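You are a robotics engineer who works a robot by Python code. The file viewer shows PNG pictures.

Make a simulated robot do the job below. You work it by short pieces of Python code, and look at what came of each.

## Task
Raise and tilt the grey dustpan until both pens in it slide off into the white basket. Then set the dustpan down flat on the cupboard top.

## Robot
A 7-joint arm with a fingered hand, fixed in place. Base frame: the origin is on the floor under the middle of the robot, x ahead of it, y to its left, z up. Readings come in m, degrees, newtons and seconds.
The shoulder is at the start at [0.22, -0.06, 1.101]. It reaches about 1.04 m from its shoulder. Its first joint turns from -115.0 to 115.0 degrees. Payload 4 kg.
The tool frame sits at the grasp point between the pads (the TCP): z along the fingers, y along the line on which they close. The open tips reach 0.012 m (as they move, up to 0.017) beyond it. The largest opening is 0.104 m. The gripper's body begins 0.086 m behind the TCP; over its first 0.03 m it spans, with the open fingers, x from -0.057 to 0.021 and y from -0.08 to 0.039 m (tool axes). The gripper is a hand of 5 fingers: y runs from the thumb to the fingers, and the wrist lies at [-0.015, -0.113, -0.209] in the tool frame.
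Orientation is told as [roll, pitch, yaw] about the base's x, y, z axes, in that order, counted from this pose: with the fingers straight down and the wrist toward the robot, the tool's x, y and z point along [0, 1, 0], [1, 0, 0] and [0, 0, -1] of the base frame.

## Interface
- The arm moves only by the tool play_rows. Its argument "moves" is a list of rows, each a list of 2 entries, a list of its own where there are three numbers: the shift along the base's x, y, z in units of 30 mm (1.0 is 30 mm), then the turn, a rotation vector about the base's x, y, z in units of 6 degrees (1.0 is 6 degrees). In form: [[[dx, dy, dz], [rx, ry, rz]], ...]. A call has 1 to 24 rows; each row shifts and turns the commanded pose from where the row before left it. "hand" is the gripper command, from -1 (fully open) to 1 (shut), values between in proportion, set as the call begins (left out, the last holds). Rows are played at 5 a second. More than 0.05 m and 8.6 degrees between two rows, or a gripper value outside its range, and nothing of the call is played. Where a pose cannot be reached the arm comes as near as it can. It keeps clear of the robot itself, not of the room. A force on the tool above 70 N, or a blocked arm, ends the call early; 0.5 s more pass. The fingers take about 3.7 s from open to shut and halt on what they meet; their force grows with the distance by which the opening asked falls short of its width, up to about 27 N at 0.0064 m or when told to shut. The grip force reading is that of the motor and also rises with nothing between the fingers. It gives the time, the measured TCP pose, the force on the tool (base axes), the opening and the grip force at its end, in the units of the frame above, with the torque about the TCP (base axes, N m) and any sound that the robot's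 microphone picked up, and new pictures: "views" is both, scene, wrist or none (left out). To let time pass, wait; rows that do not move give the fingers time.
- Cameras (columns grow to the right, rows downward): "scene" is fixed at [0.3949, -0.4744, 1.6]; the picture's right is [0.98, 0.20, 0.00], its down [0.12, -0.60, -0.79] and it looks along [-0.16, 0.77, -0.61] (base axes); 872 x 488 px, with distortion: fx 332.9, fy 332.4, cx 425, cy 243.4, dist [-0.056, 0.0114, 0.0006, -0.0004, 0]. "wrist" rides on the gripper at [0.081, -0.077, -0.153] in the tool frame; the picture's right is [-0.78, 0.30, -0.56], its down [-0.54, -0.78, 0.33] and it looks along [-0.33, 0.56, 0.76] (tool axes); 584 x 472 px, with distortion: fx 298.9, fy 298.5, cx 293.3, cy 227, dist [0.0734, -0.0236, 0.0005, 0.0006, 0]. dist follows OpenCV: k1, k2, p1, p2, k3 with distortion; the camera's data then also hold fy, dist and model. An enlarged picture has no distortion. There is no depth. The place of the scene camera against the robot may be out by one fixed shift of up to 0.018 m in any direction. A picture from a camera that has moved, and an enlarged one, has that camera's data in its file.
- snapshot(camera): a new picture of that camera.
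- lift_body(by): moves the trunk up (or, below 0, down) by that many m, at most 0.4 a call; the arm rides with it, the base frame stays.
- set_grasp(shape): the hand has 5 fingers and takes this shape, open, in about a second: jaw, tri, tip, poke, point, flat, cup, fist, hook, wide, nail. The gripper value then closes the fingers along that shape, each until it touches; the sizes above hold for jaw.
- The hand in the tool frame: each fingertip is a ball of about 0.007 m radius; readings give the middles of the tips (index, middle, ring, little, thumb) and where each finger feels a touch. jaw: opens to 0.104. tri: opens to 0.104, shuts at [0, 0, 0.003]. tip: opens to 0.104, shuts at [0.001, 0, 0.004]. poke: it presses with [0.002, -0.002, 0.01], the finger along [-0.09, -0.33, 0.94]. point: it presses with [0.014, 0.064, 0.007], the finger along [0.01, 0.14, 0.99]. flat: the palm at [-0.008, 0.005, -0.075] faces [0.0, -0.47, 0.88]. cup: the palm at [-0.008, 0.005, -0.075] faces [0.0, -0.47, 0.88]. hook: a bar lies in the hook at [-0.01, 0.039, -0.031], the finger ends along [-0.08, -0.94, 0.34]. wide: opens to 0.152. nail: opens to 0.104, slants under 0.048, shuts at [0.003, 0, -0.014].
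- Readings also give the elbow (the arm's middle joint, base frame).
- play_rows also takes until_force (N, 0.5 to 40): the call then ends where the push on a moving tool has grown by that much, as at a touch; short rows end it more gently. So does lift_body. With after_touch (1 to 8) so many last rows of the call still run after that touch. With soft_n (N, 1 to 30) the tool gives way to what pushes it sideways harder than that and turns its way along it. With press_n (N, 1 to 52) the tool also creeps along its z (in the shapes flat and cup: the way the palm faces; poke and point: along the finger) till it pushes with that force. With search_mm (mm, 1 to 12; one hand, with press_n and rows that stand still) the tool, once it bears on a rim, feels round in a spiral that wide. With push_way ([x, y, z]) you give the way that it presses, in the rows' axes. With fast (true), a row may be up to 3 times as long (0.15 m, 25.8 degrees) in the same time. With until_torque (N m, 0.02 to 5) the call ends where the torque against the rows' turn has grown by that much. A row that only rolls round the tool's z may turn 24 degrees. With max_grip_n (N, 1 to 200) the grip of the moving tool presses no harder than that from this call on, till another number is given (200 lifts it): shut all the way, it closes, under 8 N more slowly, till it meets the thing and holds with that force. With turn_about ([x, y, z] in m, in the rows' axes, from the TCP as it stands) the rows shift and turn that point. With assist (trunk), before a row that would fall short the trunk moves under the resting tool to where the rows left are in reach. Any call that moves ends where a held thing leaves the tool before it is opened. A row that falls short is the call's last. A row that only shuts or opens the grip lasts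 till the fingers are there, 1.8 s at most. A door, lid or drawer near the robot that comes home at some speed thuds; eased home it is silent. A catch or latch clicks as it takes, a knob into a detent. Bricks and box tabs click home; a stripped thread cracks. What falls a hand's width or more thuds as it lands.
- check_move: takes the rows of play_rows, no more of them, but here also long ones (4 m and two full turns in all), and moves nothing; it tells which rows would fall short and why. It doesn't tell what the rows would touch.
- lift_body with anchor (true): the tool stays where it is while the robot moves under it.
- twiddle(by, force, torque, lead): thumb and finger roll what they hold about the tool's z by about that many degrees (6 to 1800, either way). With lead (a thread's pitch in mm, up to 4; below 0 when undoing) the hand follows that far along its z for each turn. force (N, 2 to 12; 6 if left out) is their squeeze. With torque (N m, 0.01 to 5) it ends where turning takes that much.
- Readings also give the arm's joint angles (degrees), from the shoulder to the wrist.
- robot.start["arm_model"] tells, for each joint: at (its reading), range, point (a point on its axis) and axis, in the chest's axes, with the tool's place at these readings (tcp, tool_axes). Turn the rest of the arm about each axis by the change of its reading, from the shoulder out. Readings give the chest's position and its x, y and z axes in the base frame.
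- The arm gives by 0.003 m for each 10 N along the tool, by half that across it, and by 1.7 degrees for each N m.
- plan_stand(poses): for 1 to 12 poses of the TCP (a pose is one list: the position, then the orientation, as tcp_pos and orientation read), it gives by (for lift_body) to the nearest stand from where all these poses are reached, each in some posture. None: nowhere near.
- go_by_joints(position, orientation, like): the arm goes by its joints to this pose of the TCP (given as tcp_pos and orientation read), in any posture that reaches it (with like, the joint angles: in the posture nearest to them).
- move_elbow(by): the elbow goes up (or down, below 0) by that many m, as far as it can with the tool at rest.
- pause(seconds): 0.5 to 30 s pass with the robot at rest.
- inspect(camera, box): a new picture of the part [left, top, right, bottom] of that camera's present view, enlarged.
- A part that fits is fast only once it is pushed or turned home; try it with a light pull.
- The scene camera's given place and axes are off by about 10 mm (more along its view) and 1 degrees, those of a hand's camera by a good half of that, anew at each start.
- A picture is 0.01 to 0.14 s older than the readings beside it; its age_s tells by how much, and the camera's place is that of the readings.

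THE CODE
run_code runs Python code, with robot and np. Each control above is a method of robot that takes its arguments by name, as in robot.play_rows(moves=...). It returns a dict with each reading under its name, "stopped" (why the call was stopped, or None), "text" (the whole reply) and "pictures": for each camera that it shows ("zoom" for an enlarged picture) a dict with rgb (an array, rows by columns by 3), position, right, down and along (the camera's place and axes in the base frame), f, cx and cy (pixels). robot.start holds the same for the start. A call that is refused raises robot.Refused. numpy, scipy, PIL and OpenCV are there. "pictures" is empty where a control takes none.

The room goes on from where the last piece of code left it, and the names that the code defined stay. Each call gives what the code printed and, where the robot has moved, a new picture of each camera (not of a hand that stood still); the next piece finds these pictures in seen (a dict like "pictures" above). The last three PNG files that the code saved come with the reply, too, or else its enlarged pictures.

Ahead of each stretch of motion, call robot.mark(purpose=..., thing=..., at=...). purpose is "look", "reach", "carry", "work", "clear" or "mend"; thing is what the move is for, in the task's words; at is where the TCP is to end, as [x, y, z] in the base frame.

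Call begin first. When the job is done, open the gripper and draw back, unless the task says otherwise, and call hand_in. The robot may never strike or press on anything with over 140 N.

Request:
begin()

```text
The code runs in /workdir/runs/start0.
clock: 0.0
tcp_pos: [0.228, 0.4814, 1.2328]
orientation: [0.0, 0.0, 0.0]
ft_force: [0.4, 0.7, -0.1]
wrist_torque: [0.02, -0.01, 0.02]
opening: 0.1037
grip_force: 0.0
shape: jaw
fingertips: [[0.0063, 0.0577, 0.0031], [-0.0099, 0.0587, 0.0035], [-0.0287, 0.0592, 0.0004], [-0.0434, 0.0569, -0.0194], [0.0001, -0.0592, 0.0016]]
joint angles: [-90.0, 17.4, 14.9, 87.3, -40.1, 87.7, 110.6]
elbow: [0.2076, 0.1044, 1.4935]
trunk travel left (down, up): [-0.636, 0.274]
chest position: [0.2204, 0.0003, 1.1009]
chest axes: [[1.0, 0.0004, -0.0005], [-0.0004, 1.0, -0.0006], [0.0005, 0.0006, 1.0]]
at 0 s; pictures: scene, wrist
```

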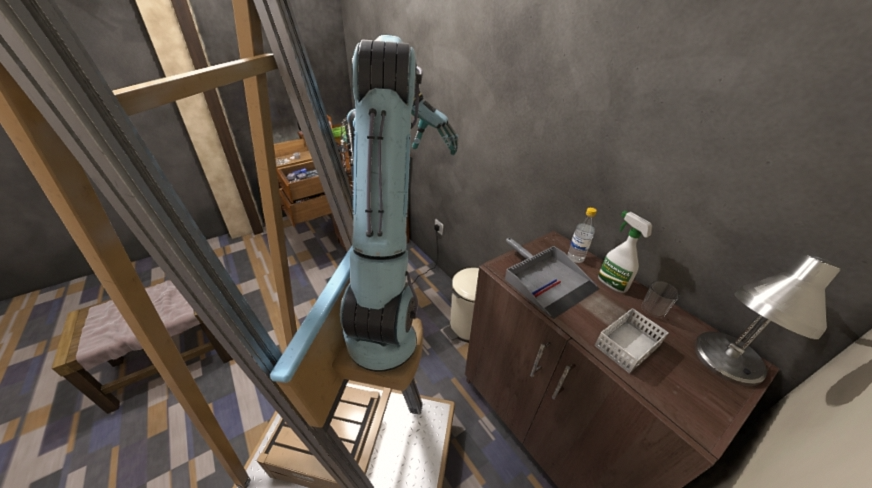

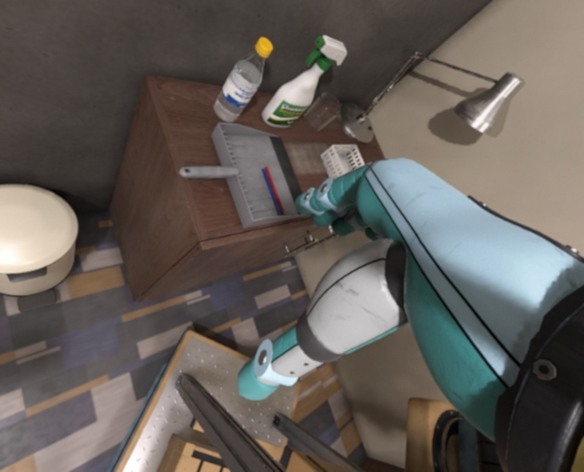

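```python
import numpy as np, cv2
from PIL import Image
S=robot.start
for k,v in S.items():
    if k not in('pictures','text'): print(k,v)
for c,p in S['pictures'].items():
    print(c,{k:v for k,v in p.items() if k!='rgb'})
z1=robot.inspect(camera='scene',box=[490,215,620,325])
z2=robot.inspect(camera='scene',box=[570,280,700,390])
z3=robot.inspect(camera='wrist',box=[165,105,325,245])
for z in (z1,z2,z3):
    print({k:v for k,v in z['pictures']['zoom'].items() if k!='rgb'},z['pictures']['zoom']['rgb'].shape)
```

```text
stopped None
clock 0.0
tcp_pos [0.228, 0.4814, 1.2328]
orientation [0.0, 0.0, 0.0]
ft_force [0.4, 0.7, -0.1]
wrist_torque [0.02, -0.01, 0.02]
opening 0.1037
grip_force 0.0
shape jaw
fingertips [[0.0063, 0.0577, 0.0031], [-0.0099, 0.0587, 0.0035], [-0.0287, 0.0592, 0.0004], [-0.0434, 0.0569, -0.0194], [0.0001, -0.0592, 0.0016]]
joint angles [-90.0, 17.4, 14.9, 87.3, -40.1, 87.7, 110.6]
elbow [0.2076, 0.1044, 1.4935]
trunk travel left (down, up) [-0.636, 0.274]
chest position [0.2204, 0.0003, 1.1009]
chest axes [[1.0, 0.0004, -0.0005], [-0.0004, 1.0, -0.0006], [0.0005, 0.0006, 1.0]]
arm_model {'at': [-89.98, 17.42, 14.86, 87.26, -40.07, 87.66, 110.56], 'range': [[-112.0, 112.0], [-18.0, 155.0], [-147.0, 147.0], [2.0, 147.0], [-164.0, 164.0], [-115.0, 115.0], [-172.0, 172.0]], 'point': [[-0.0005, -0.0606, -0.0996], [-0.0005, -0.0606, 0.0004], [-0.0006, -0.0226, 0.1218], [-0.0109, 0.103, 0.3935], [-0.0412, 0.2258, 0.403], [-0.1065, 0.465, 0.3408], [-0.0644, 0.4651, 0.2849]], 'axis': [[0.0005, 0.0006, -1.0], [-1.0, 0.0004, -0.0005], [-0.0003, 0.2989, 0.9543], [-0.9667, -0.2443, 0.0762], [-0.2556, 0.9357, -0.2431], [-0.7475, -0.3507, -0.5642], [0.6022, 0.0008, -0.7983]], 'slides': [False, False, False, False, False, False, False], 'tcp': [0.007, 0.4803, 0.1317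], 'tool_axes': [[-0.0002, 1.0, 0.0009], [1.0, 0.0002, 0.0005], [0.0005, 0.0009, -1.0]]}
scene {'position': array([ 0.3949, -0.4744,  1.6   ]), 'right': array([0.9803, 0.1973, 0.    ]), 'down': array([ 0.1212, -0.6021, -0.7891]), 'along': array([-0.1557,  0.7736, -0.6142]), 'f': 332.9, 'cx': 425.0, 'cy': 243.4, 'fy': 332.4, 'dist': array([-0.056 ,  0.0114,  0.0006, -0.0004,  0.    ]), 'model': 'radial', 'age_s': 0.087}
wrist {'position': array([0.1516, 0.5636, 1.3819]), 'right': array([ 0.2951, -0.7762,  0.5571]), 'down': array([-0.7771, -0.5342, -0.3328]), 'along': array([ 0.5559, -0.3348, -0.7608]), 'f': 298.9, 'cx': 293.3, 'cy': 227.0, 'fy': 298.5, 'dist': array([ 0.0734, -0.0236,  0.0005,  0.0006,  0.    ]), 'model': 'radial', 'age_s': 0.023}
{'position': array([ 0.3949, -0.4744,  1.6   ]), 'right': array([0.9803, 0.1973, 0.    ]), 'down': array([ 0.1212, -0.6021, -0.7891]), 'along': array([-0.1557,  0.7736, -0.6142]), 'f': 1441.6, 'cx': -137.0, 'cy': 125.9, 'age_s': 0.087} (487, 872, 3)
{'position': array([ 0.3949, -0.4744,  1.6   ]), 'right': array([0.9803, 0.1973, 0.    ]), 'down': array([ 0.1212, -0.6021, -0.7891]), 'along': array([-0.1557,  0.7736, -0.6142]), 'f': 1396.5, 'cx': -474.9, 'cy': -155.6, 'age_s': 0.087} (487, 872, 3)
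{'position': array([0.1516, 0.5636, 1.3819]), 'right': array([ 0.2951, -0.7762,  0.5571]), 'down': array([-0.7771, -0.5342, -0.3328]), 'along': array([ 0.5559, -0.3348, -0.7608]), 'f': 1023.0, 'cx': 454.7, 'cy': 413.2, 'age_s': 0.023} (475, 584, 3)
at 0 s; pictures: 002_zoom.png, 003_zoom.png, 004_zoom.png
```

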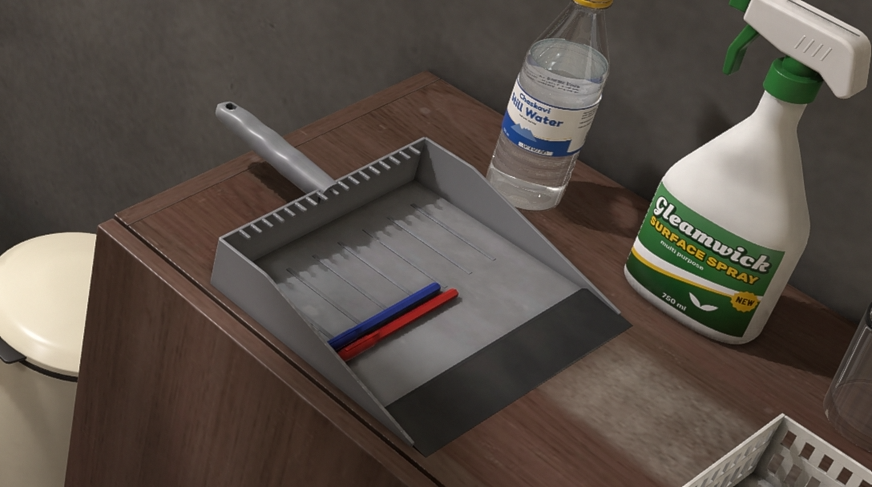

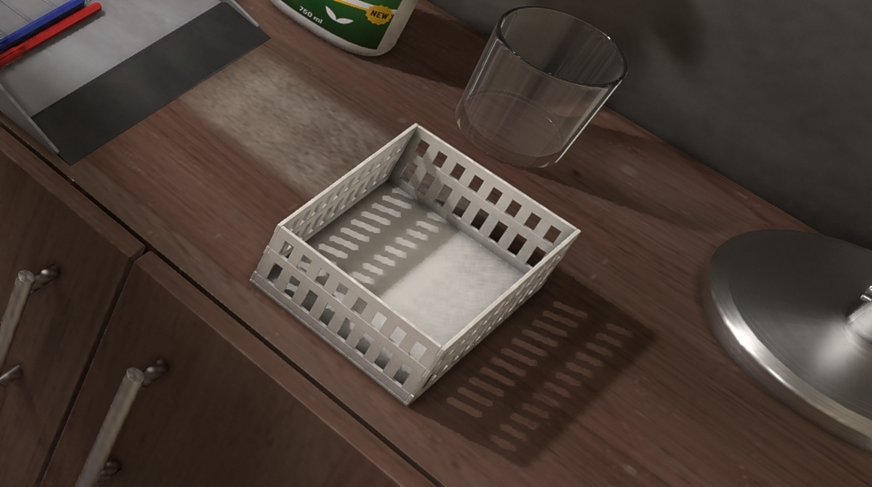

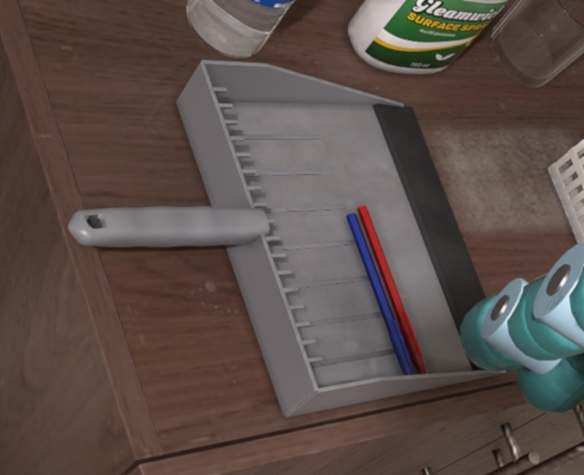

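```python
Z1=z1['pictures']['zoom'];Z2=z2['pictures']['zoom'];Z3=z3['pictures']['zoom']
Z4=robot.inspect(camera='wrist',box=[300,115,400,205])['pictures']['zoom']
Z5=robot.inspect(camera='scene',box=[495,228,555,278])['pictures']['zoom']
Z6=robot.inspect(camera='wrist',box=[170,135,260,210])['pictures']['zoom']
def ray(p,u,v):
    if 'dist' in p:
        K=np.array([[p['f'],0,p['cx']],[0,p.get('fy',p['f']),p['cy']],[0,0,1]])
        x,y=cv2.undistortPoints(np.array([[[u,v]]],float),K,np.array(p['dist'],float))[0,0]
    else:
        x,y=(u-p['cx'])/p['f'],(v-p['cy'])/p['f']
    d=x*np.array(p['right'])+y*np.array(p['down'])+np.array(p['along'])
    return np.array(p['position']),d/np.linalg.norm(d)
def tri(*obs):
    A=np.zeros((3,3));b=np.zeros(3);rs=[ray(*o) for o in obs]
    for o,d in rs:
        M=np.eye(3)-np.outer(d,d);A+=M;b+=M@o
    X=np.linalg.solve(A,b)
    return X,[np.round(np.cross(np.cross(d,X-o),d),4) for o,d in rs]
def onz(p,u,v,z):
    o,d=ray(p,u,v);return o+d*(z-o[2])/d[2]
def proj(p,X):
    X=np.atleast_2d(X)-p['position']
    c=np.stack([X@p['right'],X@p['down'],X@p['along']],1)
    if 'dist' in p:
        K=np.array([[p['f'],0,p['cx']],[0,p.get('fy',p['f']),p['cy']],[0,0,1]])
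        return cv2.projectPoints(c,np.zeros(3),np.zeros(3),K,np.array(p['dist'],float))[0][:,0]
    return c[:,:2]/c[:,2:]*p['f']+[p['cx'],p['cy']]
np.set_printoptions(precision=4,suppress=True,linewidth=160)
pts={'hole':((230,106),(95,221)),'backtop far':((424,138),(202,61)),'backtop near':((220,238),(316,391)),'backbot near':((211,284),(286,417)),
'lip far':((632,325),(411,108)),'rubber far':((586,288),(373,105)),'blue end':((438,287),(352,214)),'red end':((456,292),(362,207)),'cup corner':((99,225),(137,463)),'hroot':((328,188),(268,222))}
for k,(a,b) in pts.items():
    print(k,*tri((Z1,*a),(Z3,*b)))
```

```text
hole [0.5148 0.5862 0.8335] [array([0.0025, 0.001 , 0.0017]), array([-0.0025, -0.001 , -0.0017])]
backtop far [0.6833 0.5914 0.8209] [array([0.0028, 0.0013, 0.0027]), array([-0.0028, -0.0013, -0.0027])]
backtop near [0.5073 0.4169 0.8251] [array([0.0016, 0.0006, 0.0009]), array([-0.0016, -0.0006, -0.0009])]
backbot near [0.5074 0.4151 0.776 ] [array([0.0016, 0.0005, 0.0008]), array([-0.0016, -0.0005, -0.0008])]
lip far [0.8359 0.437  0.7739] [array([0.0016, 0.0007, 0.0016]), array([-0.0016, -0.0007, -0.0016])]
rubber far [0.8049 0.4676 0.7788] [array([0.0011, 0.0005, 0.0011]), array([-0.0011, -0.0005, -0.0011])]
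blue end [0.6871 0.4414 0.7833] [array([0.0022, 0.0009, 0.0018]), array([-0.0022, -0.0009, -0.0018])]
red end [0.6999 0.4372 0.7837] [array([0.0017, 0.0007, 0.0014]), array([-0.0017, -0.0007, -0.0014])]
cup corner [0.4187 0.484  0.7672] [array([0.0074, 0.0025, 0.003 ]), array([-0.0074, -0.0025, -0.003 ])]
hroot [0.5962 0.4979 0.8264] [array([0.0029, 0.0012, 0.0022]), array([-0.0029, -0.0012, -0.0022])]
at 0 s; pictures: 005_zoom.png, 006_zoom.png, 007_zoom.png
```

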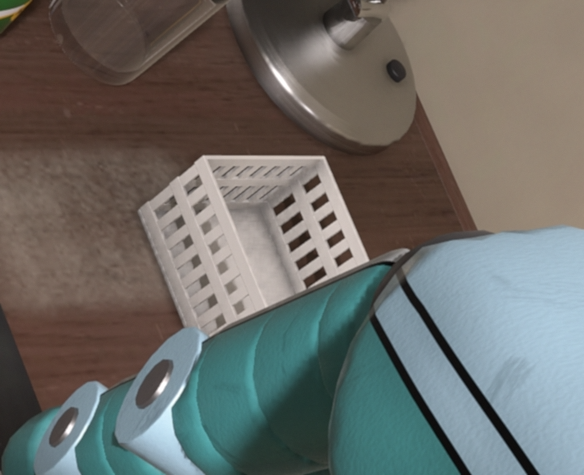

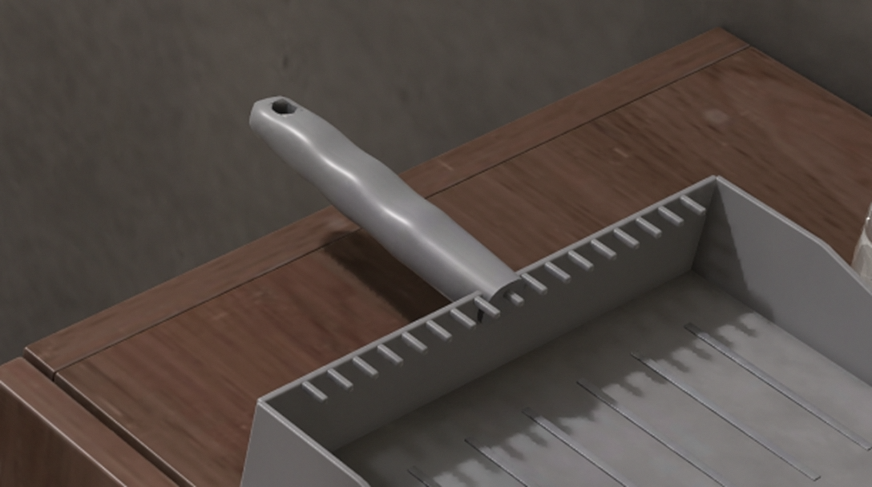

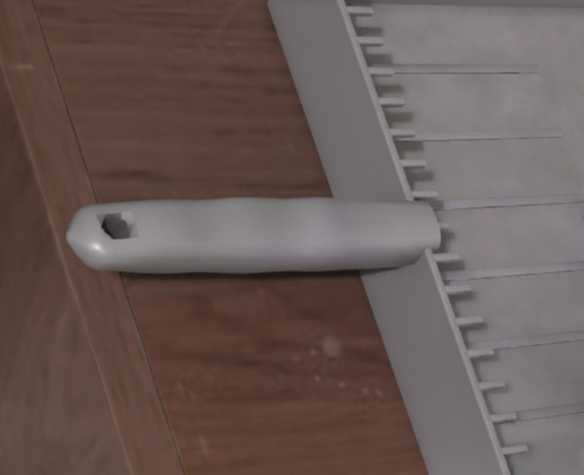

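```python
print('bask top A',*tri((Z2,416,124),(Z4,204,156)))
print('bask top B',*tri((Z2,580,232),(Z4,325,157)))
print('hole',*tri((Z5,283,105),(Z6,117,225)))
sc=S['pictures']['scene'];wr=S['pictures']['wrist']
for z in (0.825,0.83):
  print([onz(Z2,*p,z) for p in [(416,124),(580,232),(443,349),(279,224)]])
print('bask bottom',[onz(Z2,*p,0.773) for p in [(409,404),(250,278)]], onz(Z4,138,210,0.773))
print('lip',[onz(Z1,*p,0.774) for p in [(632,325),(426,456),(386,408),(586,288),(211,284)]])
print('bottle cap',*tri((sc,591,211),(wr,264,45)))
print('spray top',*tri((sc,638,220),(wr,333,46)))
print('lamp top',*tri((sc,822,263),(wr,513,80)))
# top view
def topview(p,z,x0=0.35,x1=1.35,y0=-0.15,y1=0.85,n=900):
    xs=np.linspace(x0,x1,n);ys=np.linspace(y1,y0,n)
    X,Y=np.meshgrid(xs,ys)
    uv=proj(p,np.stack([X.ravel(),Y.ravel(),np.full(X.size,z)],1)).reshape(n,n,2).astype(np.float32)
    im=cv2.remap(p['rgb'],uv[...,0],uv[...,1],cv2.INTER_CUBIC)
    for x in np.arange(np.ceil(x0*10)/10,x1,0.1):
        u=int((x-x0)/(x1-x0)*n);cv2.line(im,(u,0),(u,n),(0,255,0),1);cv2.putText(im,'%.1f'%x,(u+2,12),0,0.4,(255,255,0))
    for y in np.arange(np.ceil(y0*10)/10,y1,0.1):
        v=int((y1-y)/(y1-y0)*n);cv2.line(im,(0,v),(n,v),(0,255,0),1);cv2.putText(im,'%.1f'%y,(2,v-2),0,0.4,(255,255,0))
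    return im
Zb=robot.inspect(camera='scene',box=[470,190,860,420])['pictures']['zoom']
Image.fromarray(topview(Zb,0.773)).save('top1.png')
Image.fromarray(topview(wr,0.773)).save('top2.png')
Image.fromarray(Zb['rgb']).save('zb.png')
```

```text
bask top A [0.8854 0.2974 0.8374] [array([0.0016, 0.0008, 0.0018]), array([-0.0016, -0.0008, -0.0018])]
bask top B [0.9633 0.219  0.8376] [array([0.0013, 0.0007, 0.0016]), array([-0.0013, -0.0007, -0.0016])]
hole [0.5149 0.5861 0.8339] [array([0.0023, 0.0009, 0.0016]), array([-0.0023, -0.0009, -0.0016])]
[array([0.8906, 0.3074, 0.825 ]), array([0.9701, 0.2283, 0.825 ]), array([0.8537, 0.1165, 0.825 ]), array([0.775 , 0.1956, 0.825 ])]
[array([0.8874, 0.3023, 0.83  ]), array([0.9664, 0.2238, 0.83  ]), array([0.8508, 0.1127, 0.83  ]), array([0.7726, 0.1913, 0.83  ])]
bask bottom [array([0.8512, 0.1098, 0.773 ]), array([0.771 , 0.1888, 0.773 ])] [0.8944 0.2956 0.773 ]
lip [array([0.8335, 0.4344, 0.774 ]), array([0.6598, 0.2663, 0.774 ]), array([0.6353, 0.3073, 0.774 ]), array([0.8057, 0.4714, 0.774 ]), array([0.506 , 0.4158, 0.774 ])]
bottle cap [0.7747 0.5988 0.9887] [array([0.0026, 0.0016, 0.0043]), array([-0.0026, -0.0016, -0.0043])]
spray top [0.8778 0.4809 1.0405] [array([0.0012, 0.0008, 0.0025]), array([-0.0012, -0.0008, -0.0025])]
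lamp top [1.0158 0.0837 1.2232] [array([-0.0006, -0.0005, -0.0017]), array([0.0006, 0.0005, 0.0017])]
at 0 s; pictures: top1.png, top2.png, zb.png
```

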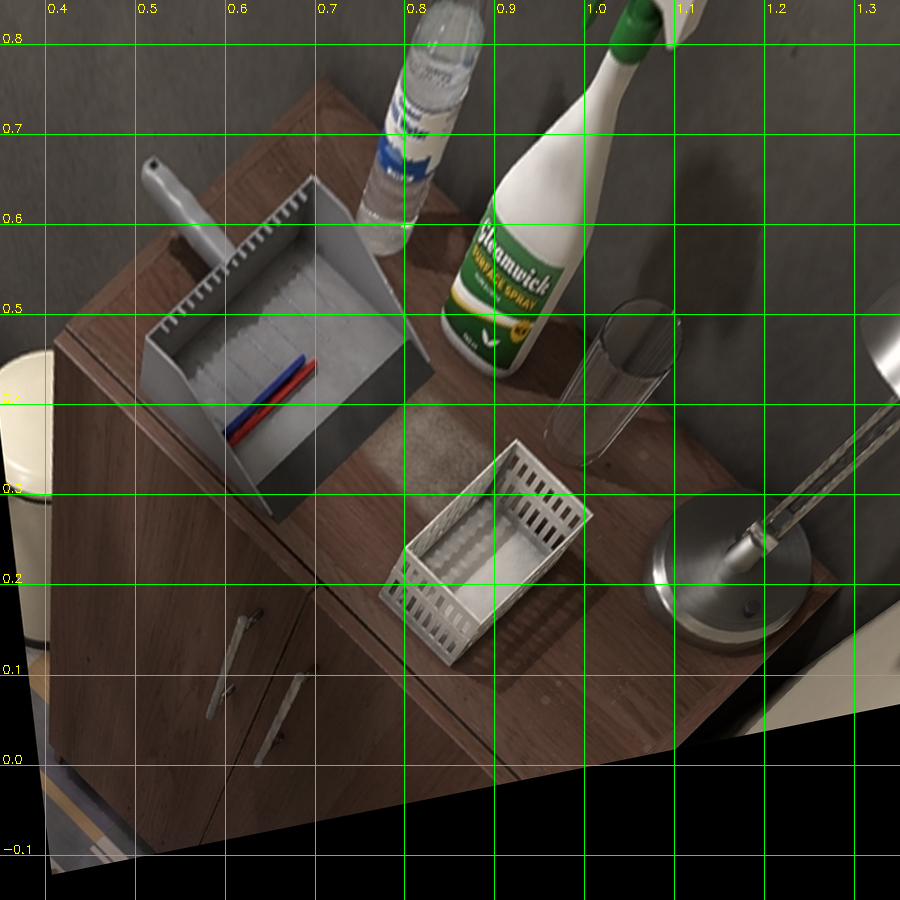

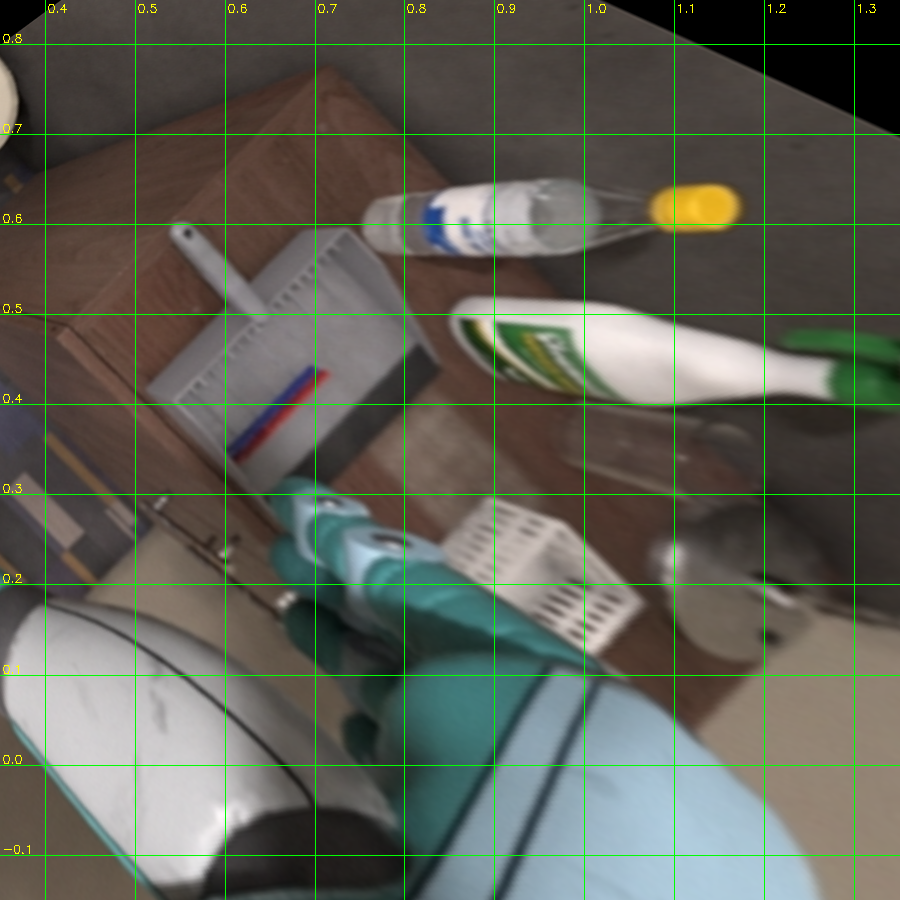

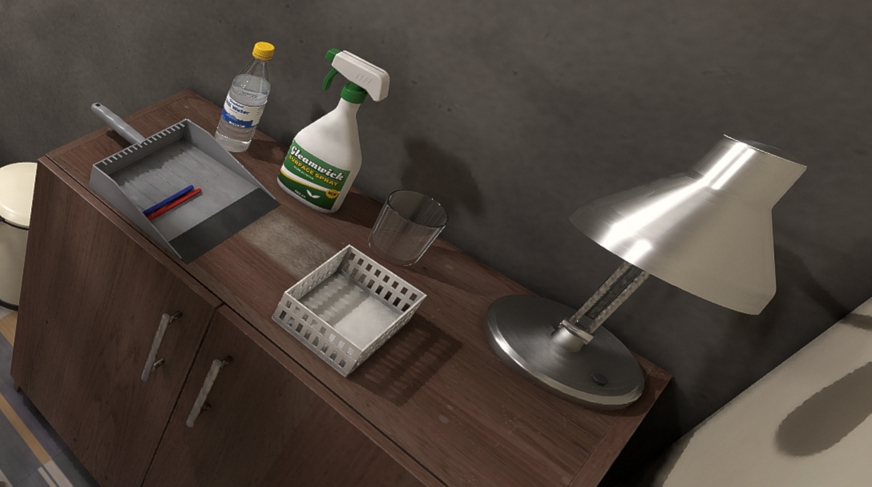

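```python
Z7=robot.inspect(camera='scene',box=[400,85,480,165])['pictures']['zoom']
Z8=robot.inspect(camera='scene',box=[520,270,575,315])['pictures']['zoom']
Z9=robot.inspect(camera='wrist',box=[240,158,310,228])['pictures']['zoom']
```

```text
at 0 s; pictures: 009_zoom.png, 010_zoom.png, 011_zoom.png
```

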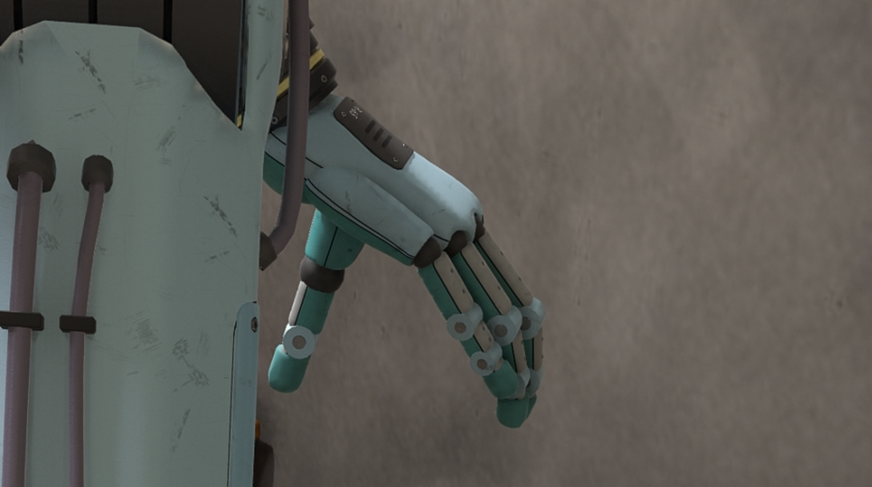

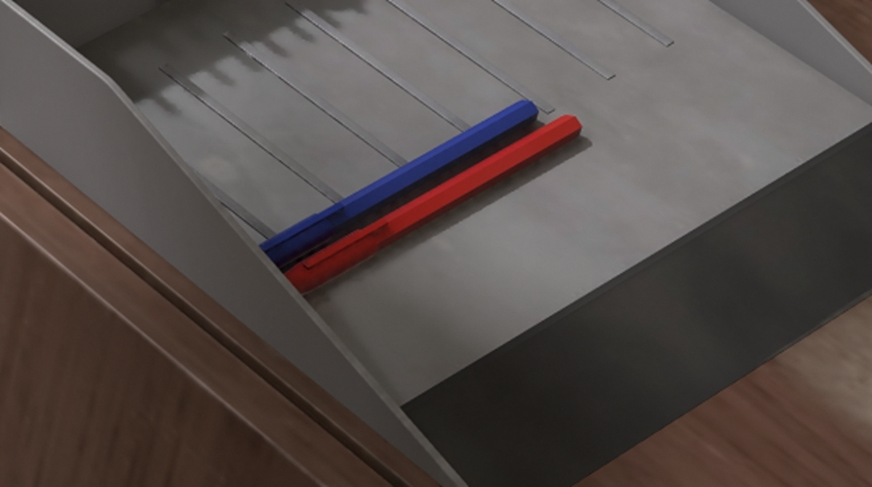

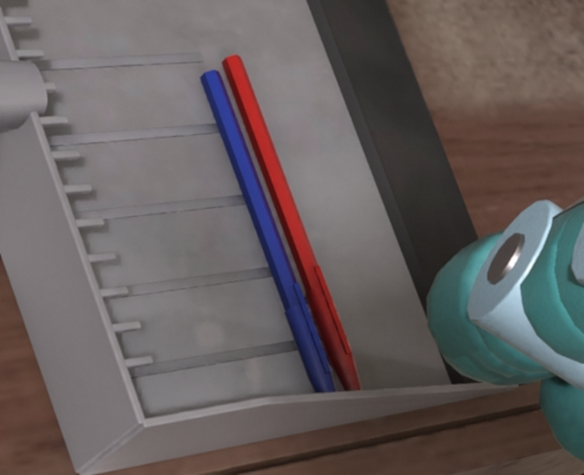

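```python
Z10=robot.inspect(camera='scene',box=[590,255,690,330])['pictures']['zoom']
Z11=robot.inspect(camera='wrist',box=[250,60,360,150])['pictures']['zoom']
Z12=robot.inspect(camera='wrist',box=[200,10,540,230])['pictures']['zoom']
```

```text
at 0 s; pictures: 012_zoom.png, 013_zoom.png, 014_zoom.png
```

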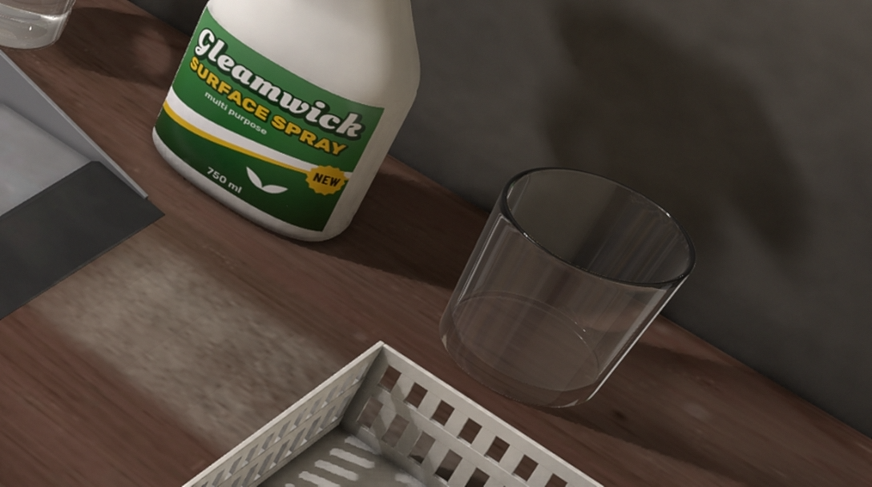

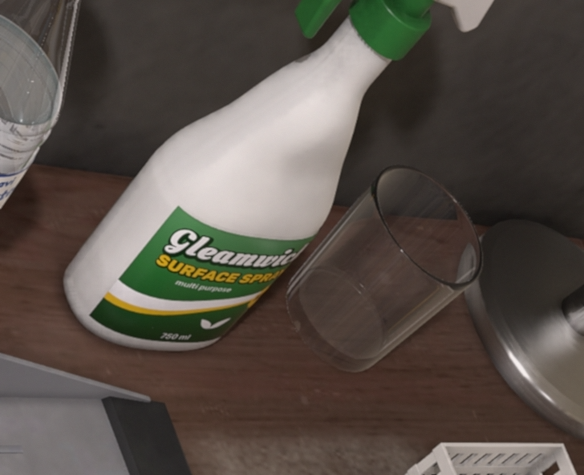

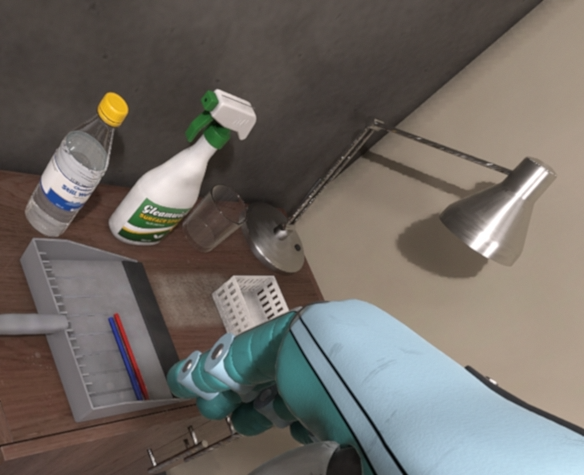

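```python
from scipy.spatial.transform import Rotation as Rot
ang=np.radians(44.3)
Vv=np.array([np.cos(ang),np.sin(ang),0]);Uu=np.array([np.sin(ang),-np.cos(ang),0]);Zz=np.array([0,0,1.])
C=np.stack([Uu,Vv,Zz],1)
uv=lambda X:np.array(X)@C
W=lambda p:np.array(p)@C.T
for k,(a,b) in pts.items():
    print(k,uv(tri((Z1,*a),(Z3,*b))[0]))
print('glass top',uv(tri((Z10,598,227),(Z11,427,227))[0]),'bottom',uv(tri((Z10,522,350),(Z11,335,320))[0]))
zg=tri((Z10,598,227),(Z11,427,227))[0][2]
print('glass rim',[uv(onz(Z10,*p,zg)) for p in [(501,205),(545,257),(600,281),(660,287),(695,255),(550,167)]])
print('spray leaf',uv(tri((Z10,262,190),(Z11,208,328))[0]),'G',uv(tri((Z10,204,42),(Z11,180,243))[0]),'label tl',uv(tri((Z10,206,10),(Z11,179,206))[0]))
print('spray base',[uv(onz(Z10,*p,0.775)) for p in [(158,155),(190,188),(240,218),(300,240),(335,235)]])
print('spray base w',[uv(onz(Z11,*p,0.775)) for p in [(66,295),(90,332),(140,349),(190,349),(220,340)]])
print('pens',[uv(onz(Z9,*p,0.7835)) for p in [(210,73),(325,391),(232,58),(352,390)]])
print('pan inner near',[uv(onz(Z9,*p,0.778)) for p in [(146,417),(80,473)]])
print('basket',[uv(onz(Z2,*p,0.835)) for p in [(416,124),(580,232),(443,349),(279,224)]])
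print('lamp top',uv(tri((Zb,767,152),(Z12,540,166))[0]),'shade mid',uv(tri((Zb,672,258),(Z12,478,237))[0]))
print('bottle',uv([0.7747,0.5988,0.9887]))
print('handle end',uv(tri((Z5,255,106),(Z6,68,238))[0]),'root',uv(tri((Z5,505,283),(Z6,436,215))[0]))
# handle diameter
for p,a,b in [(Z6,(250,197),(250,274)),(Z6,(300,198),(300,271)),(Z6,(350,198),(350,271)),(Z6,(190,201),(190,271))]:
    d=np.linalg.norm(np.array([0.56,0.54,0.82])-p['position'])
    print('dia',np.linalg.norm(ray(p,*a)[1]-ray(p,*b)[1])*d)
# fingertip check for scene camera
R0=np.array([[0,1,0],[1,0,0],[0,0,-1.]]).T
def Rof(o): return Rot.from_euler('xyz',o,degrees=True).as_matrix()@R0
def Oof(R): return Rot.from_matrix(R@R0.T).as_euler('xyz',degrees=True)
tips=np.array(S['tcp_pos'])+np.array(S['fingertips'])@Rof(S['orientation']).T
print(proj(Z7,tips),Z7['f'])
print('shoulder',uv([0.22,-0.06,1.1]),'tcp',uv(S['tcp_pos']))
```

```text
hole [-0.06    0.7778  0.8335]
backtop far [0.054  0.9021 0.8209]
backtop near [0.0559 0.6542 0.8251]
backbot near [0.0573 0.6531 0.776 ]
lip far [0.2711 0.9035 0.7739]
rubber far [0.2275 0.9026 0.7788]
blue end [0.164  0.8    0.7833]
red end [0.1759 0.8062 0.7837]
cup corner [-0.0539  0.6377  0.7672]
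hroot [0.06   0.7744 0.8264]
glass top [0.4295 0.9659 0.8665] bottom [0.431  0.9659 0.7774]
glass rim [array([0.396 , 0.9379, 0.8665]), array([0.4261, 0.9209, 0.8665]), array([0.4483, 0.9271, 0.8665]), array([0.4656, 0.9468, 0.8665]), array([0.4644, 0.9824, 0.8665]), array([0.395 , 0.985 , 0.8665])]
spray leaf [0.2996 0.9355 0.7993] G [0.2398 0.9393 0.86  ] label tl [0.2316 0.947  0.8748]
spray base [array([0.2417, 0.9372, 0.775 ]), array([0.2674, 0.9287, 0.775 ]), array([0.2963, 0.9308, 0.775 ]), array([0.3237, 0.943 , 0.775 ]), array([0.3319, 0.9624, 0.775 ])]
spray base w [array([0.2329, 0.9716, 0.775 ]), array([0.2402, 0.9489, 0.775 ]), array([0.2708, 0.94  , 0.775 ]), array([0.3075, 0.942 , 0.775 ]), array([0.3331, 0.9494, 0.775 ])]
pens [array([0.1652, 0.8029, 0.7835]), array([0.1669, 0.6679, 0.7835]), array([0.1781, 0.8089, 0.7835]), array([0.1794, 0.6664, 0.7835])]
pan inner near [array([0.0904, 0.6712, 0.778 ]), array([0.0574, 0.6553, 0.778 ])]
basket [array([0.4048, 0.8405, 0.835 ]), array([0.5154, 0.8421, 0.835 ]), array([0.5142, 0.6828, 0.835 ]), array([0.404 , 0.6818, 0.835 ])]
lamp top [0.6495 0.7875 1.2269] shade mid [0.6548 0.7455 1.1193]
bottle [0.1125 0.9727 0.9887]
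handle end [-0.0733  0.7781  0.825 ] root [0.0596 0.7779 0.8276]
dia 0.02627979341553566
dia 0.025065124336646285
dia 0.025206862445313102
dia 0.02370066963153395
[[510.5171 355.0741]
 [508.1433 368.0349]
 [504.3279 376.3072]
 [497.4006 347.1405]
 [280.1607 339.6458]] 1973.5
shoulder [0.1966 0.1155 1.1   ] tcp [-0.1853  0.4994  1.2328]
at 0 s; pictures: none, as the robot has not moved
```

```python
from scipy.spatial.transform import Slerp
from scipy.interpolate import CubicSpline, PchipInterpolator
def rv(axis,deg): return Rot.from_rotvec(np.array(axis)*np.radians(deg)).as_matrix()
Rbase=np.stack([-Uu,Vv,-Zz],1)
Rg=rv(Vv,-13)@rv(Uu,-35)@Rbase
print('tool axes in uv',(C.T@Rg).T,'ori',Oof(Rg),'wrist',uv(Rg@[-0.015,-0.113,-0.209]))
Pg=W([0.0,0.777,0.82])
def rows_from(poses):
    out=[]
    for (p0,r0),(p1,r1) in zip(poses[:-1],poses[1:]):
        out.append([((p1-p0)/0.03).round(4).tolist(),(np.degrees(Rot.from_matrix(r1@r0.T).as_rotvec())/6).round(4).tolist()])
    return out
def ease(n,a=0.25,b=0.25):
    t=(np.arange(n)+0.5)/n
    w=np.minimum(1,np.minimum(t/a if a else 9,(1-t)/b if b else 9))*np.ones(n)
    return np.r_[0,np.cumsum(w)/w.sum()]
def bez(P,s):
    P=[np.array(p,float) for p in P]
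    while len(P)>1: P=[a*(1-s)+b*s for a,b in zip(P[:-1],P[1:])]
    return P[0]
def path(P,Ra,Rb,n,a=0.25,b=0.25):
    sl=Slerp([0,1],Rot.from_matrix([Ra,Rb]))
    return [(bez(P,s),sl(min(s,1)).as_matrix()) for s in ease(n,a,b)]
def pose(r): return np.array(r['tcp_pos']),Rof(r['orientation'])
p0,r0=pose(S)
P1=Pg+W([-0.035,0.02,0.16])
ps=path([p0,W([-0.08,0.76,1.13]),P1],r0,Rg,14)
rows=rows_from(ps)
print(robot.check_move(moves=rows)['text'])
Rp=rv(Zz,22)@rv(Vv,38)@Rg
Pp=W([0.435,0.765,0.85])+rv(Zz,22)@rv(Vv,38)@(Pg-W([0.27,0.735,0.774]))
print(uv(Pp),Oof(Rp))
print(robot.check_move(moves=rows_from([(p0,r0),(P1,Rg),(Pg-0.05*Rg[:,2],Rg),(Pg,Rg),(Pg+W([0.02,-0.03,0.1]),Rg),(Pp,Rp)]))['text'])
print(robot.plan_stand(poses=[list(Pg)+list(Oof(Rg)),list(Pp)+list(Oof(Rp))])['text'])
for P,R in[(P1,Rg),(Pg-0.05*Rg[:,2],Rg),(Pg,Rg),(Pp,Rp)]:
    print(np.linalg.norm(P+R@[-0.015,-0.113,-0.209]-[0.22,-0.06,1.101]))
```

```text
tool axes in uv [[-0.9744  0.     -0.225 ]
 [ 0.129   0.8192 -0.5589]
 [ 0.1843 -0.5736 -0.7982]] ori [-15.7399  33.9781  35.3487] wrist [-0.0385  0.0273  0.2333]
every row is in reach
fingertips at the last pose, as now bent (base frame): [[0.579, 0.612, 0.943], [0.591, 0.6, 0.946], [0.604, 0.59, 0.953], [0.618, 0.589, 0.972], [0.505, 0.552, 1.011]]
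[0.2483 0.7348 1.0525] [29.651  31.3213 82.7846]
every row is in reach
fingertips at the last pose, as now bent (base frame): [[0.698, 0.385, 1.022], [0.712, 0.38, 1.014], [0.728, 0.375, 1.009], [0.751, 0.375, 1.018], [0.691, 0.284, 1.081]]
by: 0.0
0.7667511470829079
0.7579321135705943
0.7293334962797534
0.7203086590088212
at 0 s; pictures: scene, wrist
```

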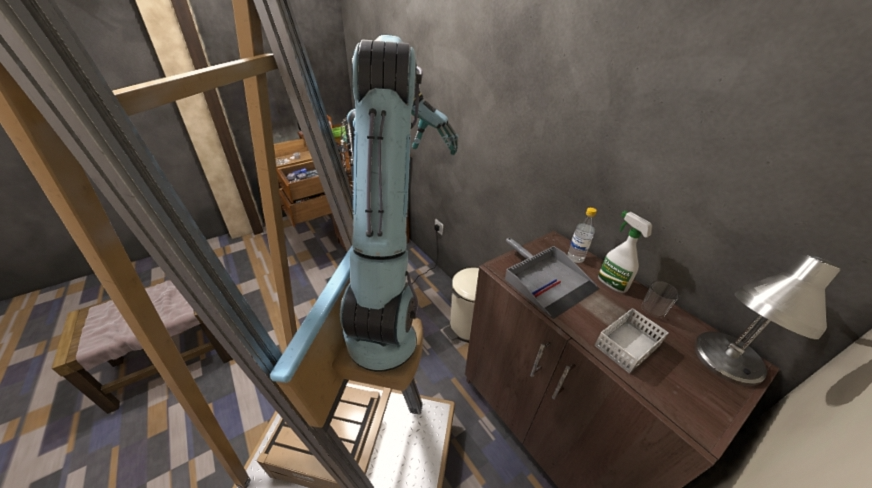

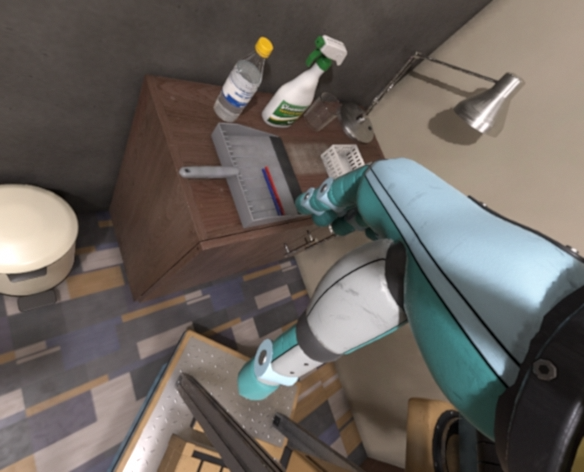

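```python
Zt=robot.inspect(camera='wrist',box=[215,330,315,420])['pictures']['zoom']
print('thumb pred',proj(Zt,tips[4]),'index pred',proj(Z9,tips[:2]),Zt['f'],Z9['f'])
Rg=rv(Vv,-13)@rv(Uu,-32)@Rbase
P1=Pg+W([-0.02,0.025,0.135])
ps=path([p0,W([-0.07,0.76,1.10]),P1],r0,Rg,15)
rows=rows_from(ps)
print(max(np.linalg.norm(r[0]) for r in rows)*0.03, robot.check_move(moves=rows)['text'])
robot.mark(purpose='reach',thing='grey dustpan',at=Pg.round(4).tolist())
r=robot.play_rows(moves=rows,hand=-0.2,views='both')
print(r['text'])
r1=r
Image.fromarray(Zt['rgb']).save('thumb.png')
```

```text
thumb pred [[281.4927 313.5378]] index pred [[544.9483 345.6032]
 [657.0861 422.4111]] 1641.9 2032.9
0.047733842899980304 every row is in reach
fingertips at the last pose, as now bent (base frame): [[0.594, 0.606, 0.921], [0.606, 0.594, 0.923], [0.619, 0.584, 0.93], [0.632, 0.583, 0.95], [0.518, 0.543, 0.983]]
clock: 4.2
tcp_pos: [0.5583, 0.5736, 0.9548]
orientation: [-15.2, 31.1, 36.1]
ft_force: [0.0, -0.1, -0.7]
wrist_torque: [0.01, -0.01, 0.01]
opening: 0.0626
grip_force: 0.1
shape: jaw
fingertips: [[0.0063, 0.0383, 0.0047], [-0.0111, 0.0391, 0.0032], [-0.0271, 0.0393, 0.0009], [-0.0437, 0.04, -0.0125], [0.0004, -0.0391, 0.0032]]
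joint angles: [-56.5, 58.8, 18.7, 54.2, -31.7, 71.5, 32.8]
elbow: [0.422, 0.2628, 1.2868]
joints allow a turn about the tool's z of: [50.0, -70.0]
trunk travel left (down, up): [-0.636, 0.274]
chest position: [0.2208, 0.0007, 1.1008]
chest axes: [[1.0, 0.0, -0.0009], [0.0, 1.0, -0.001], [0.0009, 0.001, 1.0]]
at 4 s; pictures: scene, wrist, thumb.png
```

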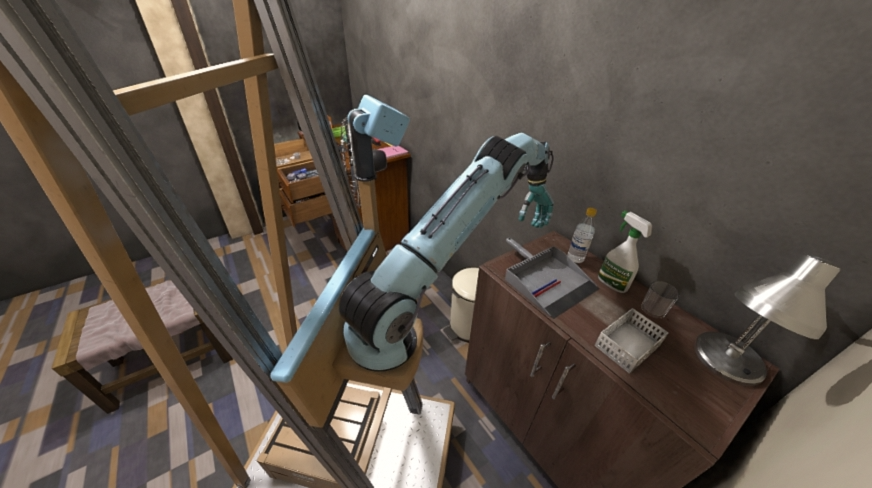

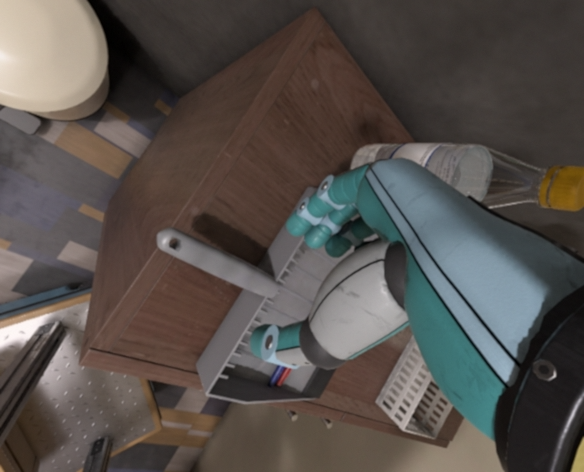

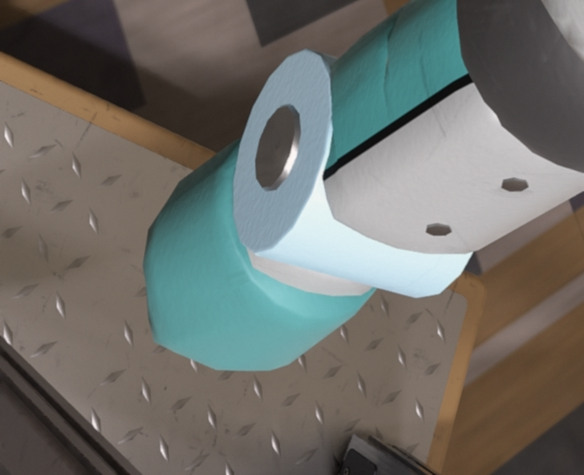

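```python
A1=robot.inspect(camera='wrist',box=[145,175,325,320])['pictures']['zoom']
A2=robot.inspect(camera='wrist',box=[185,300,345,420])['pictures']['zoom']
A3=robot.inspect(camera='scene',box=[505,180,570,235])['pictures']['zoom']
p1,R1=pose(r1);tips1=p1+np.array(r1['fingertips'])@R1.T
print(proj(A1,tips1),proj(A2,tips1),proj(A3,tips1),A1['f'],A2['f'],A3['f'])
```

```text
[[508.019  185.453 ]
 [574.7505 222.739 ]
 [635.654  256.3599]
 [734.0006 275.808 ]
 [412.316  562.4842]] [[ 426.062  -226.5528]
 [ 500.9643 -184.7014]
 [ 569.325  -146.9639]
 [ 679.7134 -125.1346]
 [ 318.6408  196.6431]] [[385.2184 338.7063]
 [420.6844 346.9786]
 [454.1539 352.3355]
 [501.2315 332.7059]
 [285.2224 293.8923]] 982.5 1102.8 2899.2
at 4 s; pictures: 023_zoom.png, 024_zoom.png, 025_zoom.png
```

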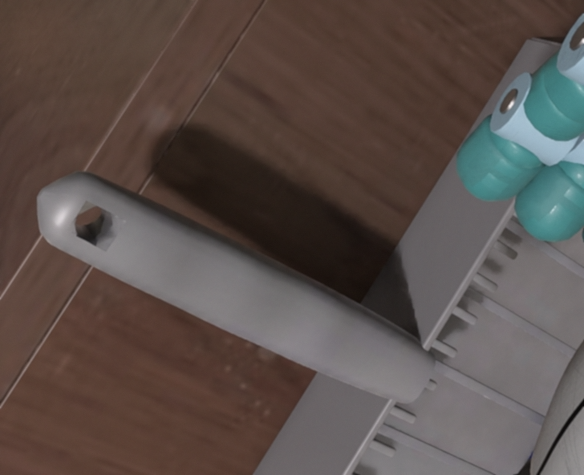

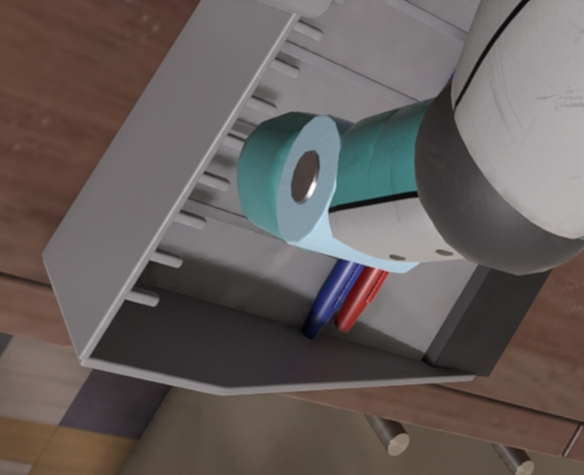

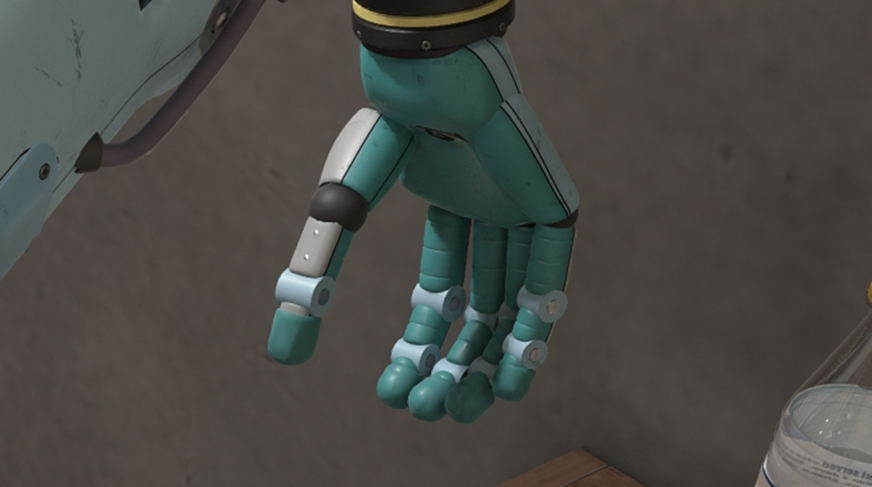

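```python
A4=robot.inspect(camera='wrist',box=[360,335,480,460])['pictures']['zoom']
A5=robot.inspect(camera='wrist',box=[60,310,150,390])['pictures']['zoom']
A6=robot.inspect(camera='wrist',box=[260,0,380,105])['pictures']['zoom']
```

```text
at 4 s; pictures: 026_zoom.png, 027_zoom.png, 028_zoom.png
```

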